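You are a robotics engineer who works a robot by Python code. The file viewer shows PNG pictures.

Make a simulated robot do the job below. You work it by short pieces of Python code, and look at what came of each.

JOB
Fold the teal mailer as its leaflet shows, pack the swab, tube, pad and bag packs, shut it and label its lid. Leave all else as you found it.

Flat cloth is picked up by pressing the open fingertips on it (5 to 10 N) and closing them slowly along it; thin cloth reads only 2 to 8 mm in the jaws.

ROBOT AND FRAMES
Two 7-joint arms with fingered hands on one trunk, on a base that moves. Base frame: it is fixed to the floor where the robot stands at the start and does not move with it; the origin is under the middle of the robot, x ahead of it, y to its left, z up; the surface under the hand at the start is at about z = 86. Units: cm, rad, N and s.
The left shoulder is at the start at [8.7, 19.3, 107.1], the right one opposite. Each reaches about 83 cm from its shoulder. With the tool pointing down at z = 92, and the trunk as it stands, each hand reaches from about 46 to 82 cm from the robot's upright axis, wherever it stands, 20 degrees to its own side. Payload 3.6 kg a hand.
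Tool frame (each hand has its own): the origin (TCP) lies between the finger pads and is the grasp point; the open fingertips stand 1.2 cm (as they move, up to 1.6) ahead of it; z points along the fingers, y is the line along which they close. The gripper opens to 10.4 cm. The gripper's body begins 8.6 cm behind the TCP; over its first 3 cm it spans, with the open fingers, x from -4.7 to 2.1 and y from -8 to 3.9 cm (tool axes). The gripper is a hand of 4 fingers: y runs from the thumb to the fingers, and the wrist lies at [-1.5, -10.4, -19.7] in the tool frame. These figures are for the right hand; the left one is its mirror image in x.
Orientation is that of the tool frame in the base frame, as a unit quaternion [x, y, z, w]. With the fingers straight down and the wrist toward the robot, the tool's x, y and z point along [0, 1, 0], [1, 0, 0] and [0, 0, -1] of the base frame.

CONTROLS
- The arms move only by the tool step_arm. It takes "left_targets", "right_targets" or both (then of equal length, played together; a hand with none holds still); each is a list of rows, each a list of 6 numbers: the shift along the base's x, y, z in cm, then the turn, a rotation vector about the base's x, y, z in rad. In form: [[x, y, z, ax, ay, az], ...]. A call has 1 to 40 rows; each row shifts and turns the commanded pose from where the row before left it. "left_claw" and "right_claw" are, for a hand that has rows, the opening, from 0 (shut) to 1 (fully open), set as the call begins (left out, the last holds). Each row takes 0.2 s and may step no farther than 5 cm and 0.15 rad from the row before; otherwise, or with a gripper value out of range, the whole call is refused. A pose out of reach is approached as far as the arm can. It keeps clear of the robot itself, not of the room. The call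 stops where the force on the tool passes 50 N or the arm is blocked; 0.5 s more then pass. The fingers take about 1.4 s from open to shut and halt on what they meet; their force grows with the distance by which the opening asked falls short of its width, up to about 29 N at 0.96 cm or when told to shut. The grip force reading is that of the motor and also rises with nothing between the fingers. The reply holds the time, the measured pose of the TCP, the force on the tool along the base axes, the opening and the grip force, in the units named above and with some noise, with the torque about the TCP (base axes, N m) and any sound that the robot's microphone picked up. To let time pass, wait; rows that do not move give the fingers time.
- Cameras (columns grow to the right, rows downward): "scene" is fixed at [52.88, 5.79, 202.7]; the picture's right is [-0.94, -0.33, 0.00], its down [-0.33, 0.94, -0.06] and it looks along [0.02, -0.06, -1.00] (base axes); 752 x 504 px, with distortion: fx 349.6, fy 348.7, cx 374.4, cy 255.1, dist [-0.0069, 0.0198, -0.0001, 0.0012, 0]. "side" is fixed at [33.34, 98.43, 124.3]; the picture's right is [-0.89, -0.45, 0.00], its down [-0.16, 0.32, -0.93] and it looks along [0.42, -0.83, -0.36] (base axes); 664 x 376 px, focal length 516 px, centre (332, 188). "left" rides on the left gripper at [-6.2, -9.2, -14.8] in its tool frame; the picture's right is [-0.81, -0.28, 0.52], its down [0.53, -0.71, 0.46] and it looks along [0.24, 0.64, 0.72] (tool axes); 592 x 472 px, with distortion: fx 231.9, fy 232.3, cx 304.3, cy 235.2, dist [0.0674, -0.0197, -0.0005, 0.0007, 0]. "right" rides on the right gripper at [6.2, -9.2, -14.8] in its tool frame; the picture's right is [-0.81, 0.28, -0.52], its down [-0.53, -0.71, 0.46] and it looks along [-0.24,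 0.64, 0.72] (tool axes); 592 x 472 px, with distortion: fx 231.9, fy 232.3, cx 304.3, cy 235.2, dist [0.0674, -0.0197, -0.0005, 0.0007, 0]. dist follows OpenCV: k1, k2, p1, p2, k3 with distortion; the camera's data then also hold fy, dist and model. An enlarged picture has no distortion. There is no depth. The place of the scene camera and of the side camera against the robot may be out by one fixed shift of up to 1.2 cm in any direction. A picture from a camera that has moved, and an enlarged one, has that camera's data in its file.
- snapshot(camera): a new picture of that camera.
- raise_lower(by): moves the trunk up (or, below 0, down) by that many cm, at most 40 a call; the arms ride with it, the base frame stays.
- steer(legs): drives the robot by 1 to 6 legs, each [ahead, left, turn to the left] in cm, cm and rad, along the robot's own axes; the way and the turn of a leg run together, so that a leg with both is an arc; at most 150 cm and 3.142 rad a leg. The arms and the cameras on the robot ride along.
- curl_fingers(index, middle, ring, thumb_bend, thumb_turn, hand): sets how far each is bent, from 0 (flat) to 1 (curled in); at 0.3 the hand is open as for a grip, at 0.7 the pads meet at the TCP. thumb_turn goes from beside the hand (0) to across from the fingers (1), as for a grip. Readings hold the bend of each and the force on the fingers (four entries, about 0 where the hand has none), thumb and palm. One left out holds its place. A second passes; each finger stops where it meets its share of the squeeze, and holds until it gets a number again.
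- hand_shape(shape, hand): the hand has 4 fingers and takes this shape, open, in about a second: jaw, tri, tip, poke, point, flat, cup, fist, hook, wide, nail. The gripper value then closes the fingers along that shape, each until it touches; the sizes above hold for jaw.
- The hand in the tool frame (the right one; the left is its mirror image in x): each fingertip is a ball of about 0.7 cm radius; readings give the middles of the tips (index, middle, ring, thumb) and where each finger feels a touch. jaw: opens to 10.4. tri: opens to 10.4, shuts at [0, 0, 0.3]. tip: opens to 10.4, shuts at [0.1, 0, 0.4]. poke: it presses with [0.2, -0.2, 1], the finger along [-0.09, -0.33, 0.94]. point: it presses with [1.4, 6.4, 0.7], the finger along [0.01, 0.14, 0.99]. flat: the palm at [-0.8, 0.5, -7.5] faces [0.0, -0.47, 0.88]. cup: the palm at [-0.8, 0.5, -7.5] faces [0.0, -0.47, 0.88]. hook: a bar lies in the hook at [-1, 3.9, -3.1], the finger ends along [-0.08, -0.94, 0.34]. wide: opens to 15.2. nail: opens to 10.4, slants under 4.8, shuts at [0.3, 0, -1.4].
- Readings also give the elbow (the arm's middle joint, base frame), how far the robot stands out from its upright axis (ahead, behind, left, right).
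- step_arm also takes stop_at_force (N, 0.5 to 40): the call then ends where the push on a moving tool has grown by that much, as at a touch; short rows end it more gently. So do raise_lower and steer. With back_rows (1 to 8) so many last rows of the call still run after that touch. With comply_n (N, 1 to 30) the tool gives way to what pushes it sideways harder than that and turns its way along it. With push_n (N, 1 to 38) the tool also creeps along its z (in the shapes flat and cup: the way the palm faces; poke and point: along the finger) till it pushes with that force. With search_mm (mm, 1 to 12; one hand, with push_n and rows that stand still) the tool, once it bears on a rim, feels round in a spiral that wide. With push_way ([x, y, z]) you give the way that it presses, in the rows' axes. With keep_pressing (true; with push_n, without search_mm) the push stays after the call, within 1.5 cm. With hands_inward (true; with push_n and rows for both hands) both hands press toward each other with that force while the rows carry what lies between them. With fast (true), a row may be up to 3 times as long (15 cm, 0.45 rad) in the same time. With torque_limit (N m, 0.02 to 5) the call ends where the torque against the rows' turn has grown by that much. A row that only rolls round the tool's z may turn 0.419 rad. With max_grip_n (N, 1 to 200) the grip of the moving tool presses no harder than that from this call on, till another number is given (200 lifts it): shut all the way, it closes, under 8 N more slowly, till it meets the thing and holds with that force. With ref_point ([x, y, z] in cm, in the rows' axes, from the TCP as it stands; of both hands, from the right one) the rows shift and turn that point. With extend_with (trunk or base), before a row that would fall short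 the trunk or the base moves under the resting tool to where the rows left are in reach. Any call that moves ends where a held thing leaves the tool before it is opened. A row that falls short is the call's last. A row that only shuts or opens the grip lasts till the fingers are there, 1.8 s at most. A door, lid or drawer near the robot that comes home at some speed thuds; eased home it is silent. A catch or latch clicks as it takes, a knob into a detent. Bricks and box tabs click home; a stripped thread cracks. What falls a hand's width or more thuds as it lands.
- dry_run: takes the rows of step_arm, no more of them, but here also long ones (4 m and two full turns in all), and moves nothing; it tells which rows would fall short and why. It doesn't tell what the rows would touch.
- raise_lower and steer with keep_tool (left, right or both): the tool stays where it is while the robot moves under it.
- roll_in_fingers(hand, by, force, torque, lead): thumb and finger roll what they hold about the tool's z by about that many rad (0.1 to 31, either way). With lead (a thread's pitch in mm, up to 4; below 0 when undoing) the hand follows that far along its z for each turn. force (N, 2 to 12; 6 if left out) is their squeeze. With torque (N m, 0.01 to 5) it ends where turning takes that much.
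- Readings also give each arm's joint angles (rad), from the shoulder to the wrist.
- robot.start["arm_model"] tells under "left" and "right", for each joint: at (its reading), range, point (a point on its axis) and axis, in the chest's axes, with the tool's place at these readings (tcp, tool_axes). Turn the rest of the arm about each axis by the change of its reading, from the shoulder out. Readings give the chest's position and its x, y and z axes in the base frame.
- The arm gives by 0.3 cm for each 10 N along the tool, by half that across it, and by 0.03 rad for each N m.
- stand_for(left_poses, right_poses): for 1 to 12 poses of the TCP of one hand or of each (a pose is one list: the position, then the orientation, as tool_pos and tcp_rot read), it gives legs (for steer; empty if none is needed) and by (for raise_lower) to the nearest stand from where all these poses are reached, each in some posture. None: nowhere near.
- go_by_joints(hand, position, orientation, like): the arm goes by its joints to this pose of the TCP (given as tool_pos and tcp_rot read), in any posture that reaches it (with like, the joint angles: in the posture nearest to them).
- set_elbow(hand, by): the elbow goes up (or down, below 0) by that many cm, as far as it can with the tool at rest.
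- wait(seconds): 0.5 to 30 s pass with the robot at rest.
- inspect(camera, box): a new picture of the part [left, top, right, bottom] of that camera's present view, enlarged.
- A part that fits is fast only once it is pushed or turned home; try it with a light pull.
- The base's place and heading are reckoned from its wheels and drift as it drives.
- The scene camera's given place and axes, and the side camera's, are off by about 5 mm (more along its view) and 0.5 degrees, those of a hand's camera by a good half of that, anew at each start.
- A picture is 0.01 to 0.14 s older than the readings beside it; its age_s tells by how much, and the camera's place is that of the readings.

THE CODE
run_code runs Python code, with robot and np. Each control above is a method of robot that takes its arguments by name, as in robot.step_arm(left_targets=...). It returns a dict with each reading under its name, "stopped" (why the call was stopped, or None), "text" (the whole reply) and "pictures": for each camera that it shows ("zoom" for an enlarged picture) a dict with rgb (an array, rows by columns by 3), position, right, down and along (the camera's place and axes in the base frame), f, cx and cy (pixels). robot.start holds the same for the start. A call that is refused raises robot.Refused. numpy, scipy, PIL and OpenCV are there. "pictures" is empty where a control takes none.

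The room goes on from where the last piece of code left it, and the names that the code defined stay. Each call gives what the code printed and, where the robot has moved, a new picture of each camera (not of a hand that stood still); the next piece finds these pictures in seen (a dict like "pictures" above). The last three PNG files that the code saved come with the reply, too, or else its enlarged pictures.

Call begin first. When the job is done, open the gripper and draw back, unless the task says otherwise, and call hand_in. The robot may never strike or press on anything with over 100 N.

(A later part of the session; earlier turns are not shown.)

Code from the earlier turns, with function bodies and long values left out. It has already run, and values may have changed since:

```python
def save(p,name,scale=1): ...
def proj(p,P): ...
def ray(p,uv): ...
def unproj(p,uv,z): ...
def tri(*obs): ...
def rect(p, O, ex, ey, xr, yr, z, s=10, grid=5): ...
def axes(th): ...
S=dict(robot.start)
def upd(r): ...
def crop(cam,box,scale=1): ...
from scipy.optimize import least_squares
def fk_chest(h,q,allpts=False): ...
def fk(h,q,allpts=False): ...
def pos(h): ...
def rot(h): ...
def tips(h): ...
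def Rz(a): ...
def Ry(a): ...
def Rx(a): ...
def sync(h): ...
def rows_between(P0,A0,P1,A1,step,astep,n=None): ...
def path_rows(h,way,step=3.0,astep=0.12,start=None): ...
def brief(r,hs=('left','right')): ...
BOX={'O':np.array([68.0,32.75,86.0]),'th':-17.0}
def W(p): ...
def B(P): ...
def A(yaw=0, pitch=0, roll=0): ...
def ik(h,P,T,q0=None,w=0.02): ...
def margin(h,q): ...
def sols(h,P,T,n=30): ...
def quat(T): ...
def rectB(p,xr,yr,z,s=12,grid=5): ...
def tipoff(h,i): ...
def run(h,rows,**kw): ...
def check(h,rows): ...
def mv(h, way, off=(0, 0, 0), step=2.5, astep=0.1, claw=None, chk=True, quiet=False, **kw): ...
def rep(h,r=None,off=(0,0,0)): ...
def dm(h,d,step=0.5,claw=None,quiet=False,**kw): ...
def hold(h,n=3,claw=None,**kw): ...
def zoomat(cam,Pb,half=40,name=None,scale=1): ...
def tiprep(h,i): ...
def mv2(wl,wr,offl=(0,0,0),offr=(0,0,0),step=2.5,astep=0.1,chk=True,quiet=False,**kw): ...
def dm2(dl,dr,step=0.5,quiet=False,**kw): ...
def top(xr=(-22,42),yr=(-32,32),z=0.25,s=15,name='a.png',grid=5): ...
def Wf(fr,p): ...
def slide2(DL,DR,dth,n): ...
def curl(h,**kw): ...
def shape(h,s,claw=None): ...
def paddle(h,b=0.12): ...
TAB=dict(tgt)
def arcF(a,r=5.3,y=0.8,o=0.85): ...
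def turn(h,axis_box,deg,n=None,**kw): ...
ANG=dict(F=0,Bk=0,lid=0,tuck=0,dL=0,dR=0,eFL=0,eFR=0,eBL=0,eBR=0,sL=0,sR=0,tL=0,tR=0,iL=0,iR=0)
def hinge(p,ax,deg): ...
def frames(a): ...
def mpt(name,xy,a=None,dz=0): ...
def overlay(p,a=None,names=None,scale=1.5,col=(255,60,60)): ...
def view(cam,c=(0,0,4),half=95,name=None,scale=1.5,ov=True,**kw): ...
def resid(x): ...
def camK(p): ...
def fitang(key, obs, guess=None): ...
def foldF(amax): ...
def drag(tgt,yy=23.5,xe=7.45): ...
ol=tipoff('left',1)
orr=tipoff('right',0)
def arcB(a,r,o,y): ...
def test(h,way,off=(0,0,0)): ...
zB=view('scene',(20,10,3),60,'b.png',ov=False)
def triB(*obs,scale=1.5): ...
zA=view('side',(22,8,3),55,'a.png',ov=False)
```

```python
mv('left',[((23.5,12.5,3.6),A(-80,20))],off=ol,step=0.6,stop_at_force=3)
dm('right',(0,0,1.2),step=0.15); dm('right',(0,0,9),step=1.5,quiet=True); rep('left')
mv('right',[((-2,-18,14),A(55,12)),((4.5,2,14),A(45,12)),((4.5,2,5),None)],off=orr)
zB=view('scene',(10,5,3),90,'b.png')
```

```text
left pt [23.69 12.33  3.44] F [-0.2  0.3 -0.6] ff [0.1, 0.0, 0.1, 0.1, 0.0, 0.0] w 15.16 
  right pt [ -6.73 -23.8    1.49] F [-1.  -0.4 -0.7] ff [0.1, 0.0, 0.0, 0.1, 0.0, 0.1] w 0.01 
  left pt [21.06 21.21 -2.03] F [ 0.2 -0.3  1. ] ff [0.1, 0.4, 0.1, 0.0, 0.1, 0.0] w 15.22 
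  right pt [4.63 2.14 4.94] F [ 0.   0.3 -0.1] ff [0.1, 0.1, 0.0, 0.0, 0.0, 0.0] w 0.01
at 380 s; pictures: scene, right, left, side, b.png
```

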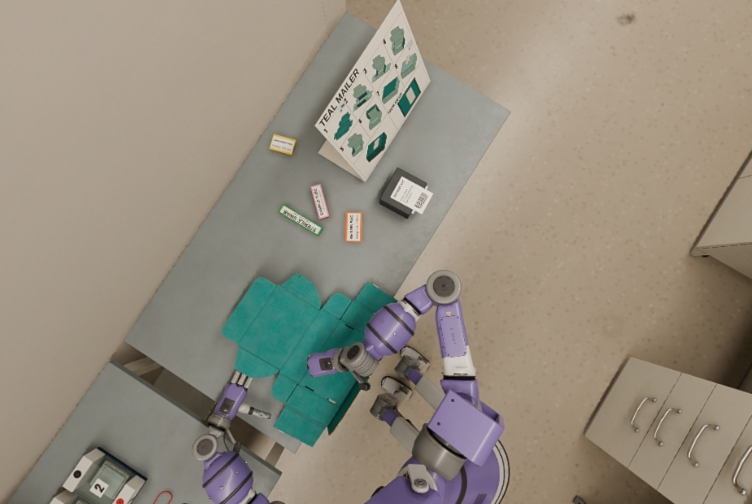

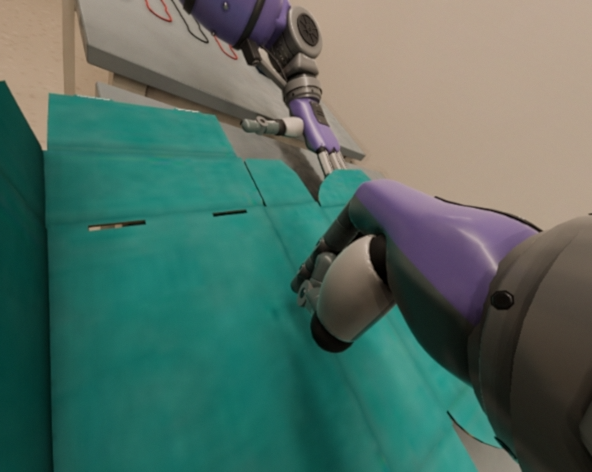

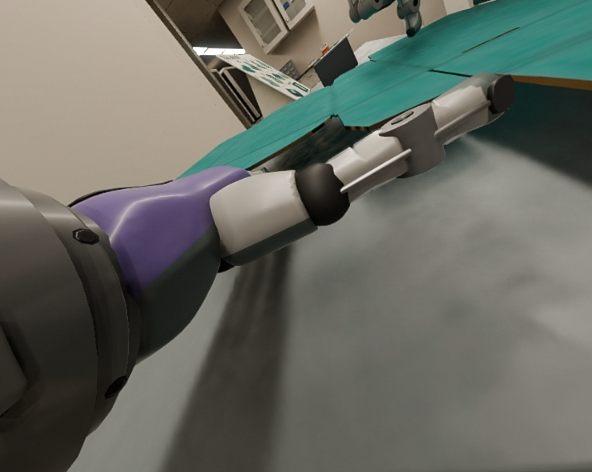

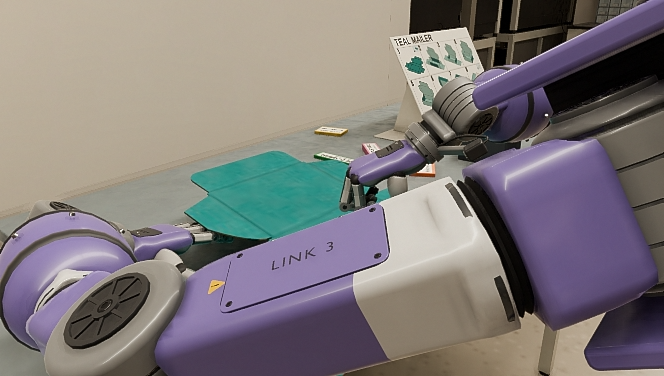

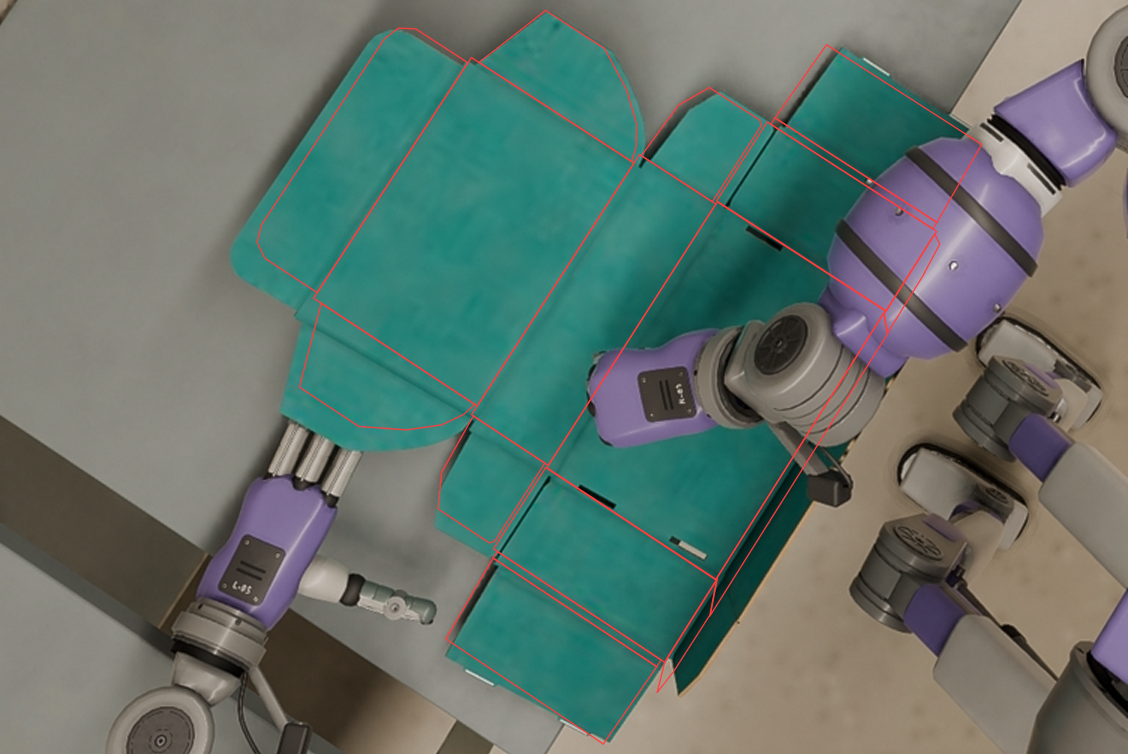

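```python
mv('right',[((3.8,3,4.5),None)],off=orr)
mv('right',[((3.8,3,1.2),None)],off=orr,step=0.3); rep('left')
dm('right',(0,0,-1.0),step=0.15,stop_at_force=6); dm('right',(0,0,-0.5),quiet=True); hold('right',2); tiprep('right',0); rep('left')
BOX.update({'O':W((-0.7,0,0))})
for a,o,y,pt in [(22,2.2,12,28),(32,2.2,11.5,34),(42,2.3,11,36),(55,2.6,11,36)]:
    r=mv('left',[(arcB(a,16,o,y),A(-80,pt))],off=ol,step=0.5,quiet=True,stop_at_force=6); print(a,end=''); tiprep('left',1); tiprep('right',0)
    if r['stopped']: print(r['stopped']); break
ANG['Bk']=55
zB=view('scene',(10,5,3),90,'b.png'); zA=view('side',(15,5,10),100,'a.png')
```

```text
right pt [3.76 2.97 4.63] F [-0.2  0.5  0.5] ff [0.0, 0.1, 0.0, 0.0, 0.0, 0.0] w 0.01 
  right pt [3.69 2.95 1.34] F [0.7 0.2 4.5] ff [4.6, 0.0, 0.0, 0.1, 0.0, 0.0] w 0.01 
  left pt [21.05 21.26 -2.07] F [ 0.5  0.1 -1.6] ff [2.0, 0.1, 0.0, 0.1, 0.0, 0.0] w 15.5 
  right pt [3.8  2.68 1.38] F [-0.7  0.   4.2] ff [4.2, 0.0, 0.0, 0.0, 0.1, 0.0] w 0.01 STOP: stopped in row 5 (right hand): the force on the tool changed by as much as was asked; the commanded pose now lies on the row's line, as far along as the tool got
   tip [3.59 3.04 1.02] F [-0.  -1.7 10.3] ff [10.8, 0.0, 0.1, 0.0, 0.1, 0.0]
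  left pt [21.04 21.26 -2.05] F [ 0.2  0.6 -1.6] ff [1.6, 0.0, 0.0, 0.0, 0.1, 0.0] w 15.03 
22   tip [23.31 11.97  3.98] F [-0.5  0.6 -2.5] ff [2.5, 0.1, 0.0, 0.1, 0.1, 0.1]
   tip [4.25 2.94 1.01] F [-0.8 -1.6  9.8] ff [9.9, 0.0, 0.0, 0.0, 0.1, 0.0]
32   tip [22.77 11.36  7.02] F [ 0.3  0.2 -2.6] ff [2.9, 0.0, 0.0, 0.0, 0.0, 0.0]
   tip [4.27 3.   1.04] F [-1.2 -1.8  9.7] ff [10.4, 0.0, 0.1, 0.1, 0.1, 0.0]
42   tip [21.55 10.78  9.13] F [ 1.7  0.1 -0.3] ff [2.4, 0.0, 0.0, 0.0, 0.0, 0.0]
   tip [4.48 3.14 1.05] F [ 0.4  0.2 10.4] ff [9.8, 0.0, 0.0, 0.0, 0.0, 0.1]
55   tip [18.86 11.14 11.98] F [ 3.2 -0.6 -1.1] ff [2.2, 0.0, 0.1, 0.1, 0.0, 0.0]
   tip [3.36 2.3  0.97] F [-0.8 -0.4  5.7] ff [6.2, 0.0, 0.1, 0.0, 0.0, 0.0]
at 394 s; pictures: scene, right, left, side, b.png, a.png
```

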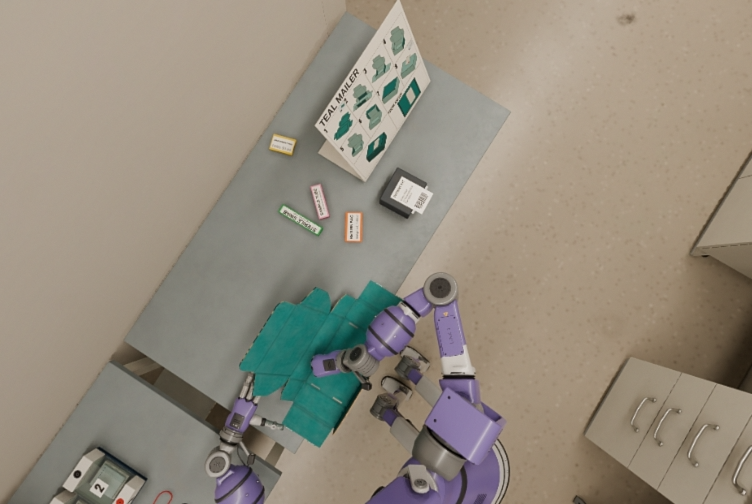

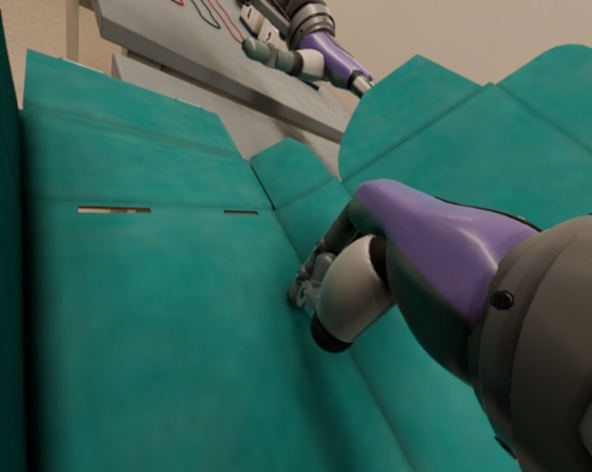

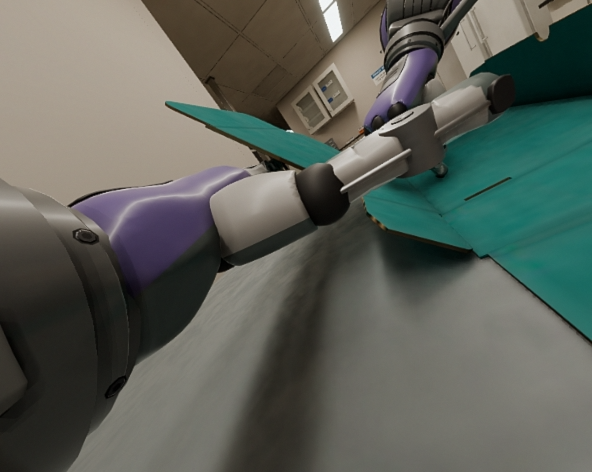

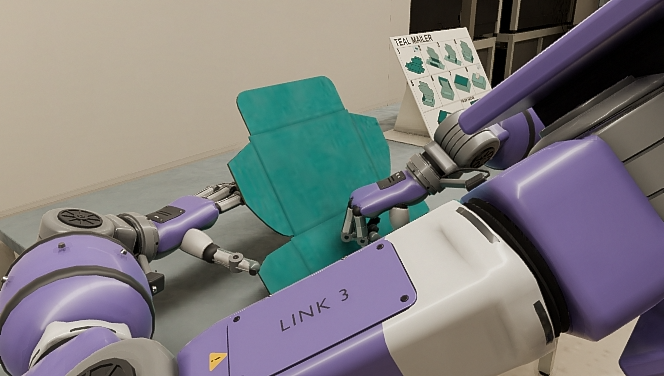

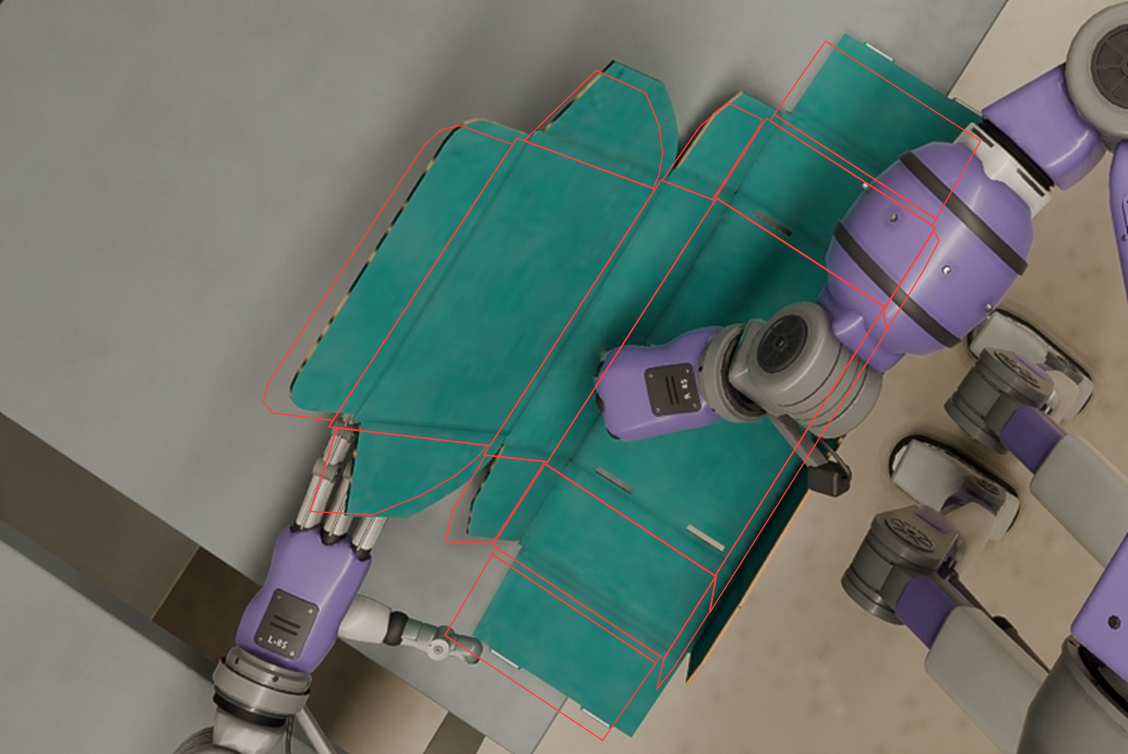

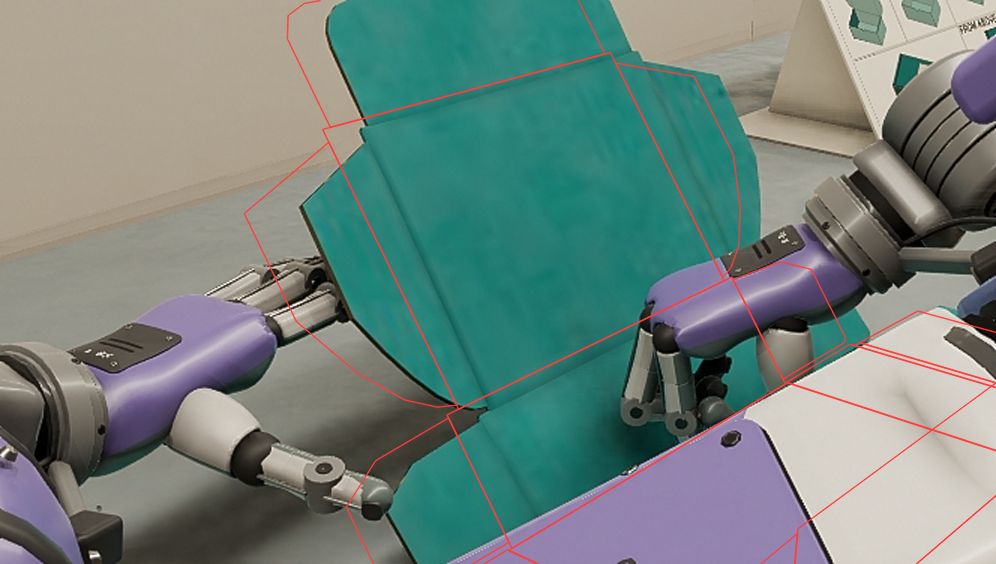

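```python
for a,o,y,pt in [(45,2.3,11,36),(35,2.2,11.5,34),(26,2.2,12,28),(18,2.2,12.5,22)]:
    p_=np.array(arcB(a,16,o,y))+[-1.2,0,0]
    r=mv('left',[(p_,A(-80,pt))],off=ol,step=0.6,quiet=True); print(a,end=''); tiprep('left',1)
mv('left',[((21,21,4.5),A(-80,18)),((17,25,14),A(-70,12))],off=ol,step=1.5)
dm('right',(0,0,2),step=0.3,quiet=True); mv('right',[((1,0,14),None),((0,-22,14),A(55,12))],off=orr)
BOX.update({'O':W((-1.3,-0.8,0)),'th':BOX['th']+1.0}); ANG['Bk']=25
zB=view('scene',(8,0,3),100,'b.png'); zA=view('side',(15,5,6),100,'a.png')
```

```text
45   tip [19.84 10.63  9.82] F [ 0.9 -0.1 -0.4] ff [1.5, 0.0, 0.0, 0.1, 0.0, 0.1]
35   tip [20.92 11.38  7.54] F [ 0.2  1.3 -1. ] ff [0.8, 0.0, 0.1, 0.1, 0.0, 0.0]
26   tip [22.02 12.07  5.2 ] F [ 0.9 -0.3 -1. ] ff [0.7, 0.0, 0.0, 0.0, 0.1, 0.1]
18   tip [22.6 12.3  3. ] F [-0.4 -0.4  0.6] ff [0.0, 0.0, 0.0, 0.1, 0.0, 0.1]
  left pt [17.15 24.79 14.09] F [ 0.3 -1.4  0. ] ff [0.0, 0.0, 0.0, 0.1, 0.1, 0.0] w 15.2 
NOT RUN: right hand would fall short: row 4, 5 (row 4: joint 4 at its end (1 is at the shoulder); short by 1.3 cm and 0.0 rad; another posture of the arm reaches the last pose; with extend_with the robot looks for a place from which the rows are in reach)
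Traceback (most recent call last):
  File "code46", line 6, in <module>
    dm('right',(0,0,2),step=0.3,quiet=True); mv('right',[((1,0,14),None),((0,-22,14),A(55,12))],off=orr)
                                             ~~^^^^^^^^^^^^^^^^^^^^^^^^^^^^^^^^^^^^^^^^^^^^^^^^^^^^^^^^^
  File "code17", line 29, in mv
    if 'every row' not in t: print('NOT RUN:',t); raise RuntimeError('reach')
                                                  ^^^^^^^^^^^^^^^^^^^^^^^^^^^
RuntimeError: reach
at 405 s; pictures: scene, right, left, side
```

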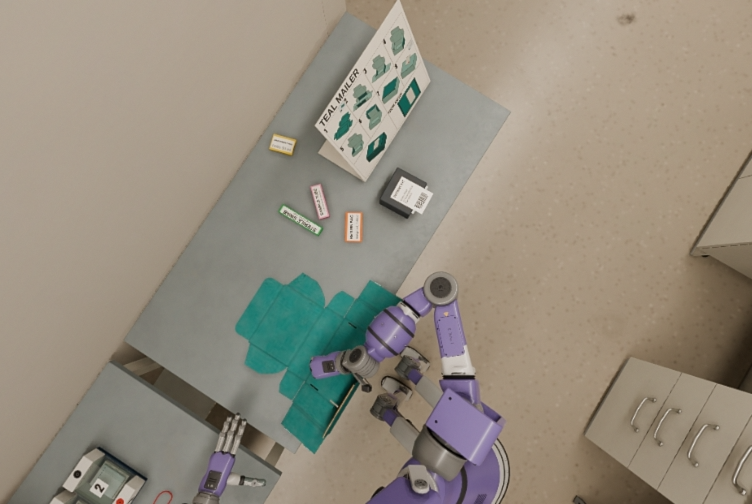

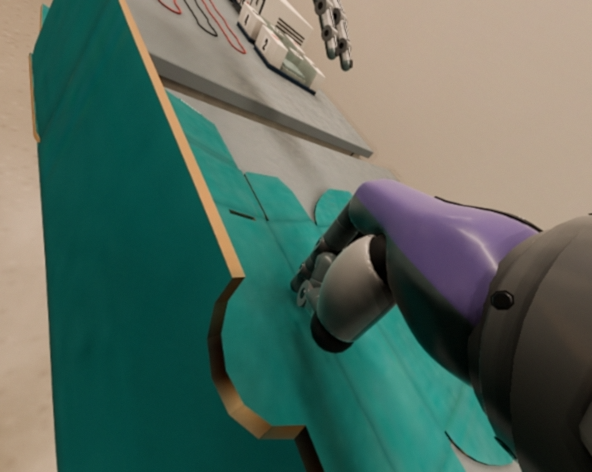

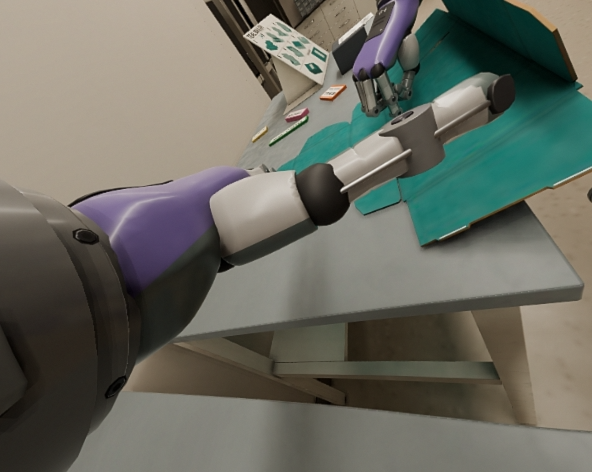

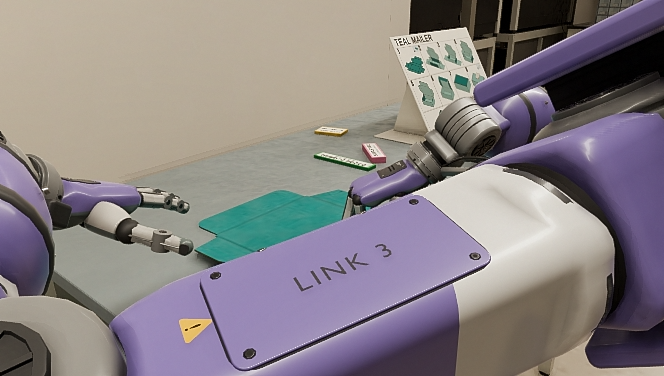

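```python
rep('right',None,orr)
mv('right',[((6,2,9),None),((9,0,17),A(60,5))],off=orr,step=1.0)
zB=view('scene',(8,0,3),100,'b.png',ov=False); zA=view('side',(10,5,6),100,'a.png',ov=False)
shape('right','jaw',claw=0.85)
```

```text
right pt [4.44 3.   2.48] F [-0.2 -0.5  0.8] ff [0.1, 0.0, 0.0, 0.0, 0.0, 0.0] w 0.01 
  right pt [ 8.84  0.03 17.11] F [-1.   0.6  0.4] ff [0.1, 0.0, 0.0, 0.0, 0.1, 0.1] w 0.01
at 412 s; pictures: scene, right, side, b.png, a.png
```

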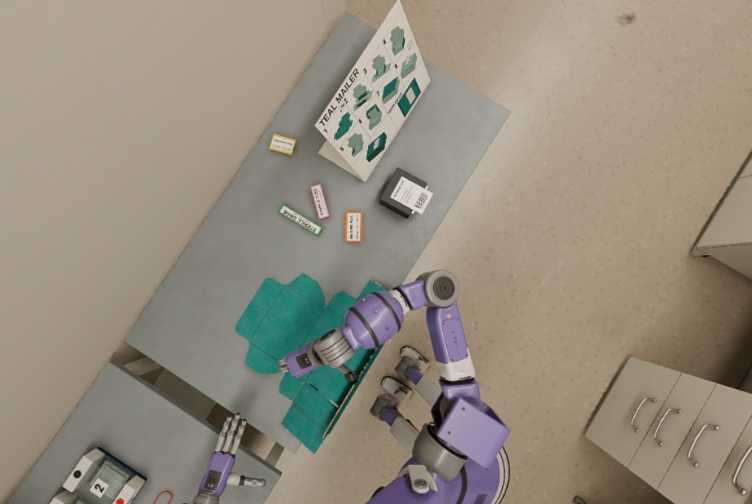

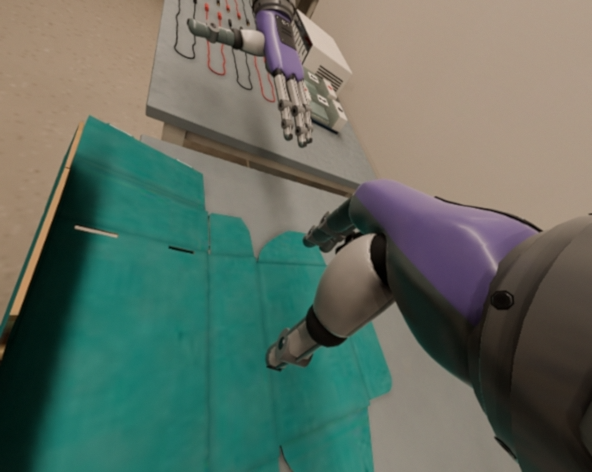

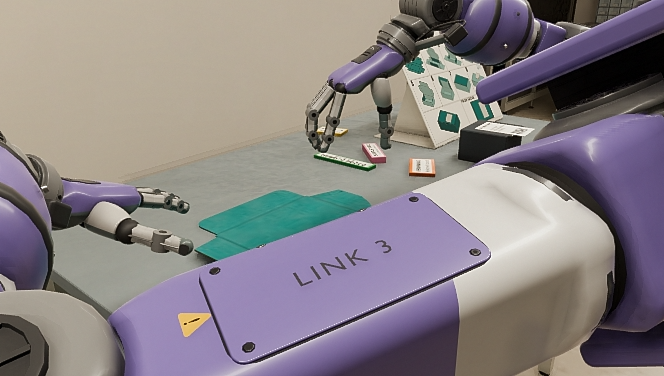

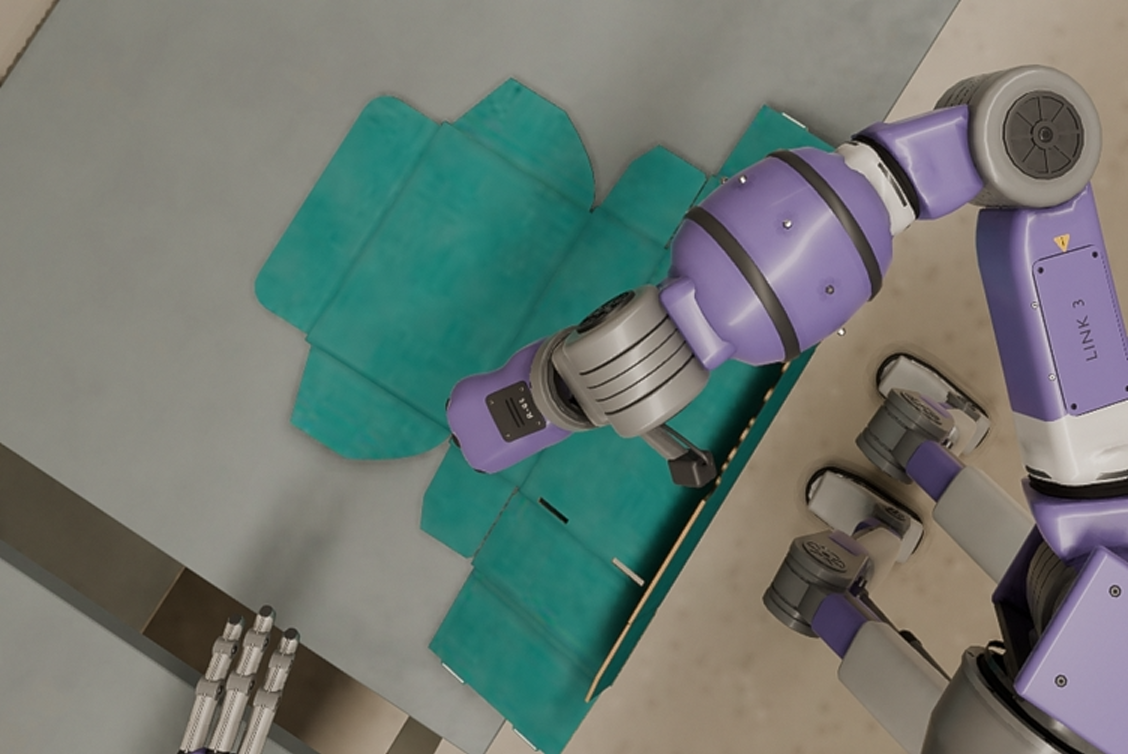

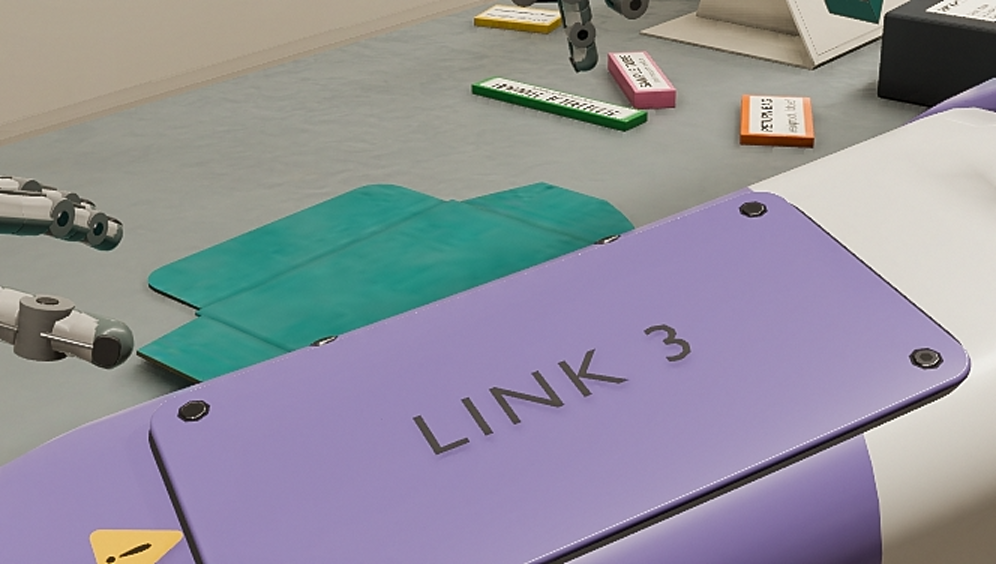

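```python
def fitpose(obs,keys=(),scale=1.5,apply=True):
    # obs: (picture, panel, flat xy, pixel in the scaled picture)
    b0={'O':BOX['O'].copy(),'th':BOX['th']}
    def f(x):
        a=dict(ANG); a.update(dict(zip(keys,x[3:]))); fr={'O':b0['O']+Rz(b0['th'])@np.array([x[0],x[1],0]),'th':b0['th']+x[2]}
        return np.concatenate([(proj(p,Wf(fr,mpt(n,xy,a)))[0]+0.5)*scale-0.5-np.array(uv) for p,n,xy,uv in obs])
    s=least_squares(f,[0,0,0]+[ANG[k] for k in keys]); x=s.x
    print('shift',x[:3].round(2),dict(zip(keys,x[3:].round(1))),'res',s.fun.round(0))
    if apply:
        BOX.update({'O':b0['O']+Rz(b0['th'])@np.array([x[0],x[1],0]),'th':b0['th']+x[2]}); ANG.update({k:float(v) for k,v in zip(keys,x[3:])})
        print('in table frame',((BOX['O']-TAB['O'])@Rz(TAB['th'])).round(2),round(BOX['th']-TAB['th'],2))
ANG['Bk']=0
fitpose([(zB,'dL',(27.6,17.5),(292,422)),(zB,'dR',(27.6,-17.5),(512,78)),(zB,'eBL',(13.3,19.4),(421,529)),(zB,'eBR',(13.3,-19.4),(661,145))])
mv('right',[((3,2,15),A(75,2)),((2.5,2,6),None)],step=1.2)
r=mv('right',[((2.0,2,2.0),None)],step=0.4,stop_at_force=5)
dm('right',(0,0,-1.2),step=0.15,stop_at_force=4)
dm('right',(0,0,-0.9),step=0.2,quiet=True); hold('right',3); rep('right'); print(B(tips('right')).round(1).tolist())
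ANG['Bk']=20
zB=view('scene',(8,0,3),100,'b.png'); zA=view('side',(15,5,6),80,'a.png')
```

```text
shift [-1.3  -1.28  0.74] {} res [ 2. -1. -1.  1. -0. -1. -1.  1.]
in table frame [-3.9  -0.98  0.  ] 0.74
  right pt [2.55 1.97 5.96] F [-0.2 -0.2 -0.3] ff [0.1, 0.0, 0.0, 0.0, 0.0, 0.0] w 9.23 
  right pt [1.83 1.91 2.  ] F [0.2 0.5 0.6] ff [0.0, 0.0, 0.0, 0.0, 0.5, 0.1] w 9.23 
  right pt [1.98 1.9  1.45] F [-0.5  0.4  0.5] ff [0.1, 0.1, 0.0, 0.0, 0.6, 0.0] w 9.21 STOP: stopped in row 6 (right hand): the force on the tool changed by as much as was asked; the commanded pose now lies on the row's line, as far along as the tool got
  right pt [1.93 2.02 1.42] F [-0.1  3.1 15. ] ff [0.1, 0.7, 0.1, 0.1, 14.2, 0.0] w 8.63 
[[2.8, 7.2, 1.1], [4.3, 6.8, 1.1], [5.9, 6.4, 1.5], [0.6, -3.0, 1.1]]
at 422 s; pictures: scene, right, side, b.png, a.png
```

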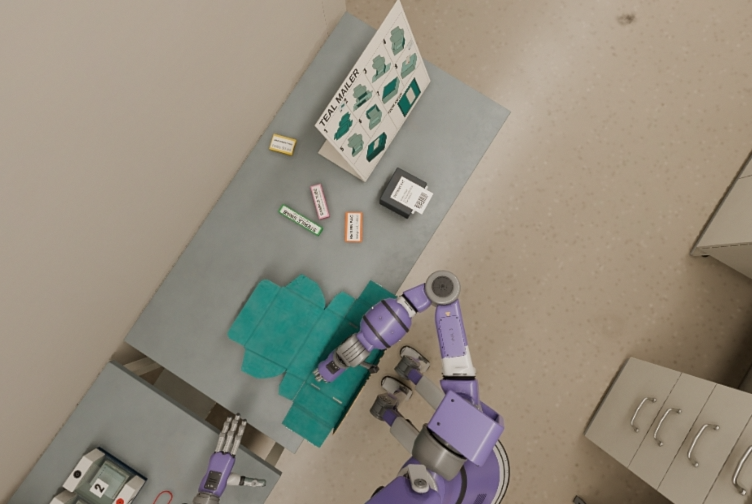

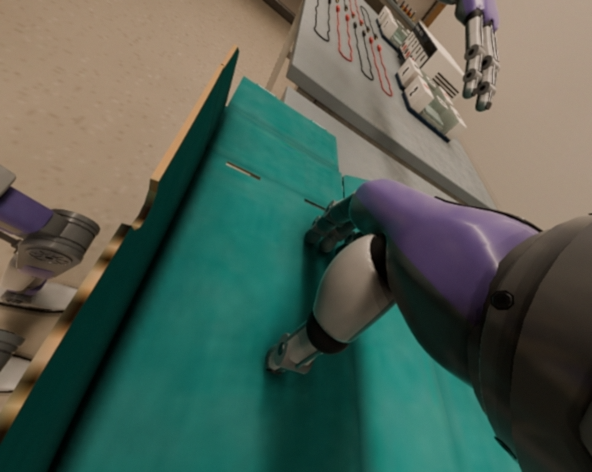

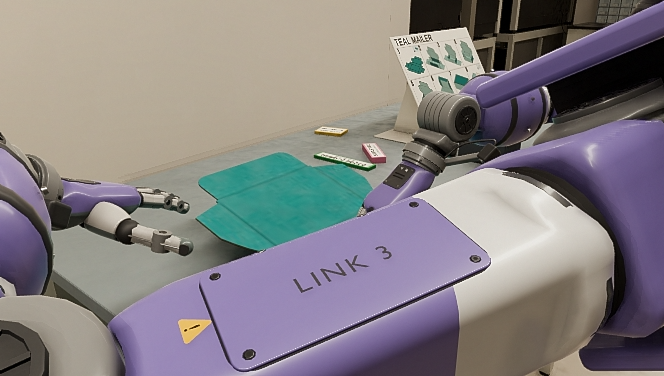

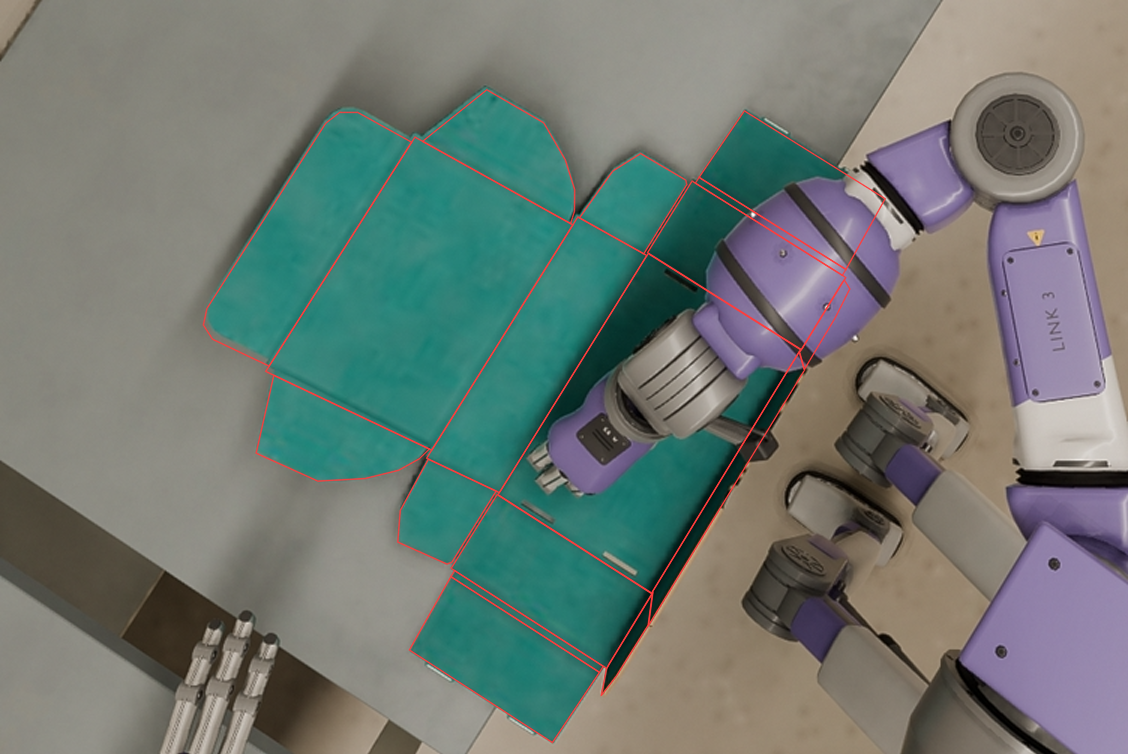

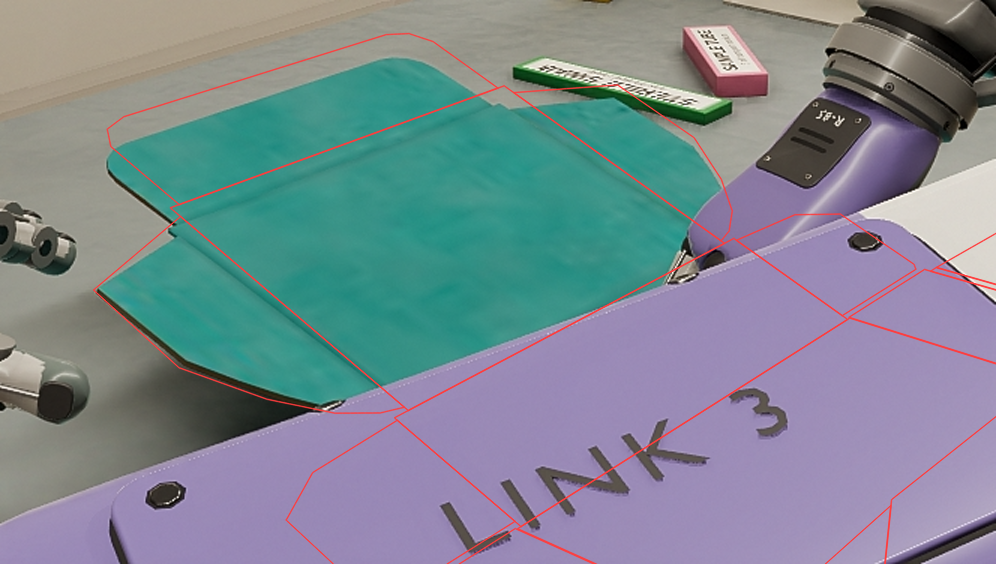

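```python
turn('right',(np.sin(np.radians(75)),-np.cos(np.radians(75)),0),-1.2); dm('right',(0,0,-0.25),quiet=True); hold('right',3); rep('right')
mv('left',[((22,22,6),A(-80,14)),((22.5,20.5,1.2),None)],off=ol,step=1.5,quiet=True)
mv('left',[((23.5,14,1.2),None)],off=ol,step=0.6,stop_at_force=3)
for a,r_,o,y,pt in [(20,16,2.2,12.5,24),(32,16,2.2,11.5,34),(45,15,2.3,11,36),(58,14.5,2.7,11,36),(70,14,3.0,11,36),(82,14,3.3,11,36)]:
    r=mv('left',[(arcB(a,r_,o,y),A(-80,pt))],off=ol,step=0.6,quiet=True,stop_at_force=5); print(a,end=''); tiprep('left',1); print('      holder',B(tips('right')[[1,3]]).round(1).tolist(),S['right_finger forces'])
    if r['stopped']: print(r['stopped']); break
ANG['Bk']=82
zB=view('scene',(5,0,8),100,'b.png'); zA=view('side',(8,5,14),130,'a.png')
```

```text
right pt [1.98 1.98 1.51] F [-2.9 -1.3 20.5] ff [0.1, 9.9, 0.1, 0.0, 10.2, 0.1] w 8.86 
  left pt [23.54 13.99  1.09] F [0.3 0.3 0.7] ff [0.0, 0.0, 0.0, 0.0, 0.1, 0.0] w 15.2 
20   tip [23.61 12.56  3.71] F [ 0.1 -0.1 -0.4] ff [0.3, 0.1, 0.0, 0.1, 0.0, 0.1]
      holder [[4.5, 6.7, 1.2], [0.7, -2.9, 1.0]] [0.0, 9.7, 0.0, 0.0, 11.8, 0.0]
32   tip [22.62 11.25  6.83] F [ 0.9 -0.3 -0.5] ff [0.5, 0.0, 0.1, 0.0, 0.0, 0.0]
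      holder [[4.4, 6.8, 1.2], [0.7, -3.0, 1.0]] [0.0, 9.1, 0.0, 0.0, 12.2, 0.0]
45   tip [20.33 10.75  8.9 ] F [ 0.4  0.4 -2.6] ff [1.5, 0.0, 0.0, 0.1, 0.0, 0.0]
      holder [[4.5, 6.8, 1.2], [0.7, -3.0, 1.0]] [0.0, 9.2, 0.0, 0.0, 11.7, 0.0]
58   tip [18.09 10.96 11.25] F [ 2.6  1.  -0.1] ff [2.4, 0.1, 0.0, 0.0, 0.0, 0.0]
      holder [[4.5, 6.9, 1.1], [0.7, -2.9, 1.0]] [0.1, 7.8, 0.0, 0.0, 13.3, 0.1]
70   tip [15.49 10.92 12.32] F [ 1.   0.4 -1.2] ff [2.0, 0.1, 0.0, 0.1, 0.0, 0.0]
      holder [[4.4, 6.8, 1.1], [0.7, -2.9, 1.0]] [0.0, 9.2, 0.0, 0.1, 12.2, 0.0]
82   tip [13.11 10.81 13.56] F [ 1.4  1.5 -1.9] ff [2.1, 0.1, 0.1, 0.1, 0.1, 0.0]
      holder [[4.4, 6.8, 1.1], [0.7, -2.9, 1.0]] [0.1, 9.5, 0.0, 0.1, 11.7, 0.1]
at 441 s; pictures: scene, left, side, b.png, a.png
```

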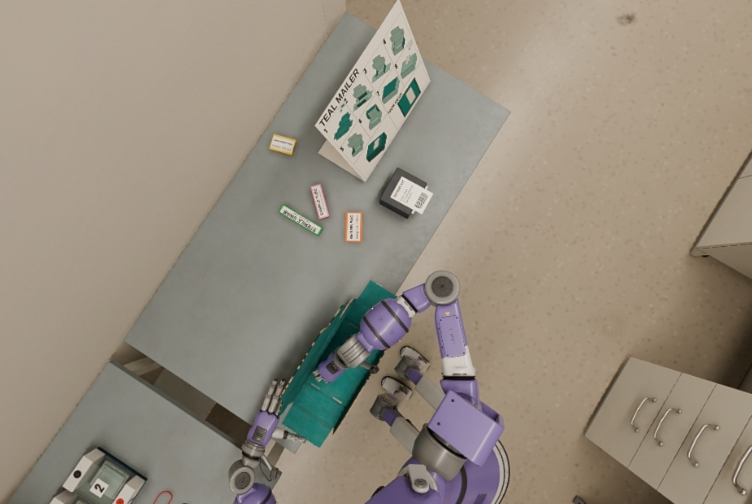

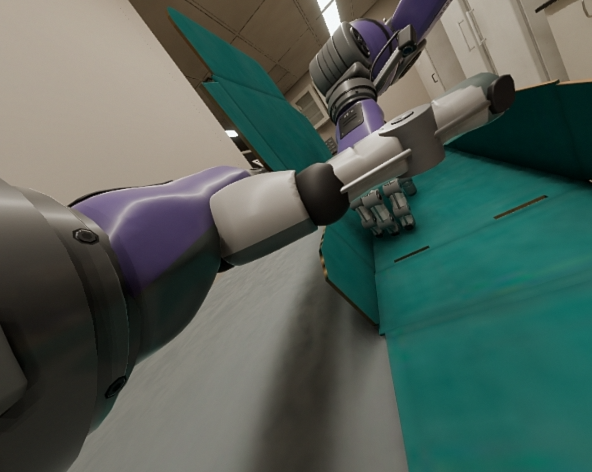

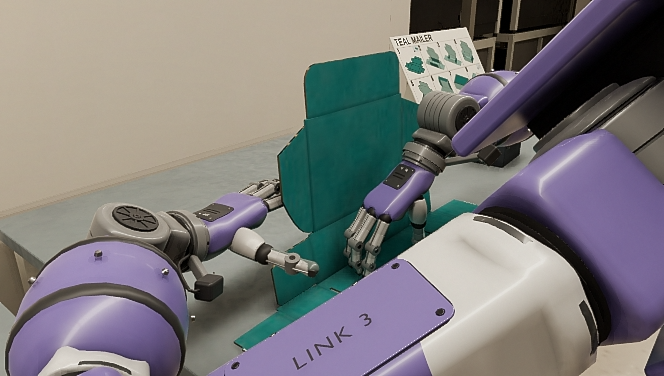

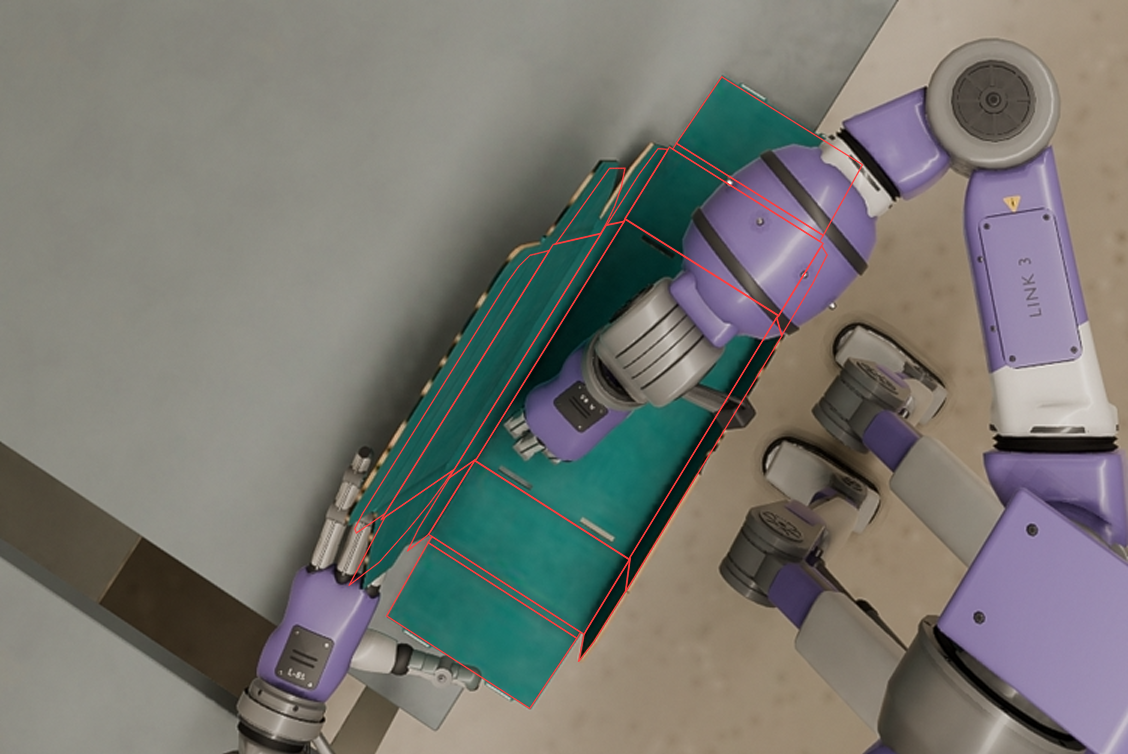

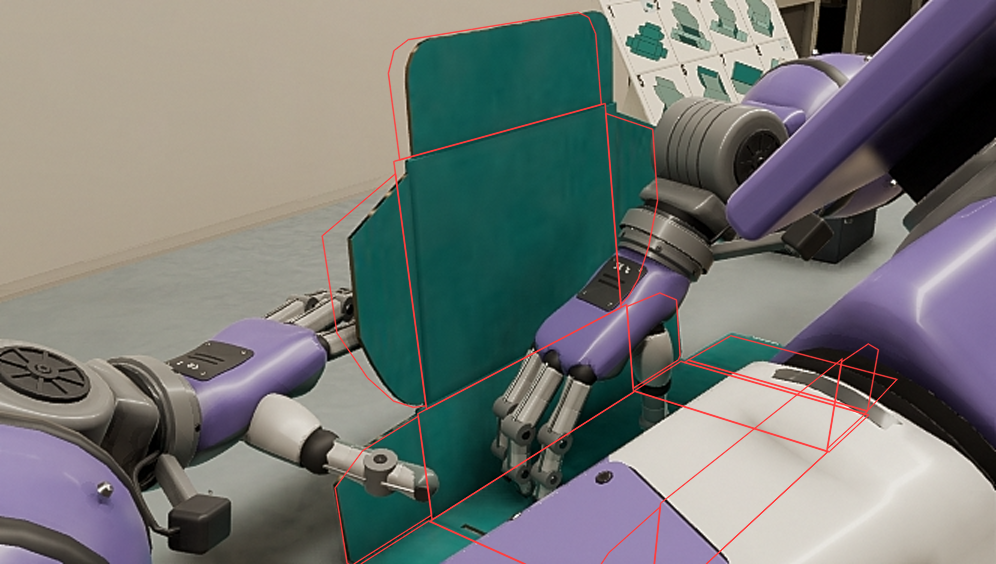

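```python
mv('left',[(arcB(a,14.5,2.8,11),None) for a in (70,58,46)],off=ol,step=0.8,quiet=True); tiprep('left',1)
mv('left',[((18.5,21,9),A(-80,25)),((12,28,14),A(-70,12))],off=ol,step=1.5)
dm('right',(0,0,2.0),step=0.3,quiet=True)
mv('right',[((2,0,14),None),((2,-22,14),A(75,8))],step=1.5)
shape('left','poke'); shape('right','poke'); ol=tipoff('left',0); orr=tipoff('right',0)
ANG['Bk']=52
zB=view('scene',(5,0,8),100,'b.png')
for yw in(70,85):
    test('left',[((-4,25,12),A(-yw,8)),((-9.2,23.8,8),None),((-9.2,23.8,-1),None)],ol); test('right',[((-4,-25,12),A(yw,8)),((-9.2,-23.8,8),None),((-9.2,-23.8,-1),None)],orr)
```

```text
tip [19.75 11.03  8.81] F [-0.6 -0.4  0.1] ff [0.5, 0.1, 0.1, 0.1, 0.0, 0.0]
  left pt [12.16 27.84 14.06] F [1.  0.  1.4] ff [0.0, 0.1, 0.0, 0.0, 0.1, 0.0] w 15.2 
  right pt [  1.93 -22.12  14.05] F [-0.8  0.5 -0.3] ff [0.1, 0.0, 0.0, 0.1, 0.1, 0.0] w 8.78 
left left hand would fall short: row 6, 7 (row 6: joint 4 at its end (1 is at the shoulder); short by 3.0 cm and 0.0 rad; the last pose is in reach with the trunk moved by 5.0 cm; with extend_with the robot looks for a place from which the rows are in reach)
right every row is in reach
left left hand would fall short: row 7 (row 7: joint 4 at its end (1 is at the shoulder); short by 2.1 cm and 0.0 rad; another posture of the arm reaches the last pose; with extend_with the robot looks for a place from which the rows are in reach)
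right every row is in reach
at 462 s; pictures: scene, right, left, side, b.png
```

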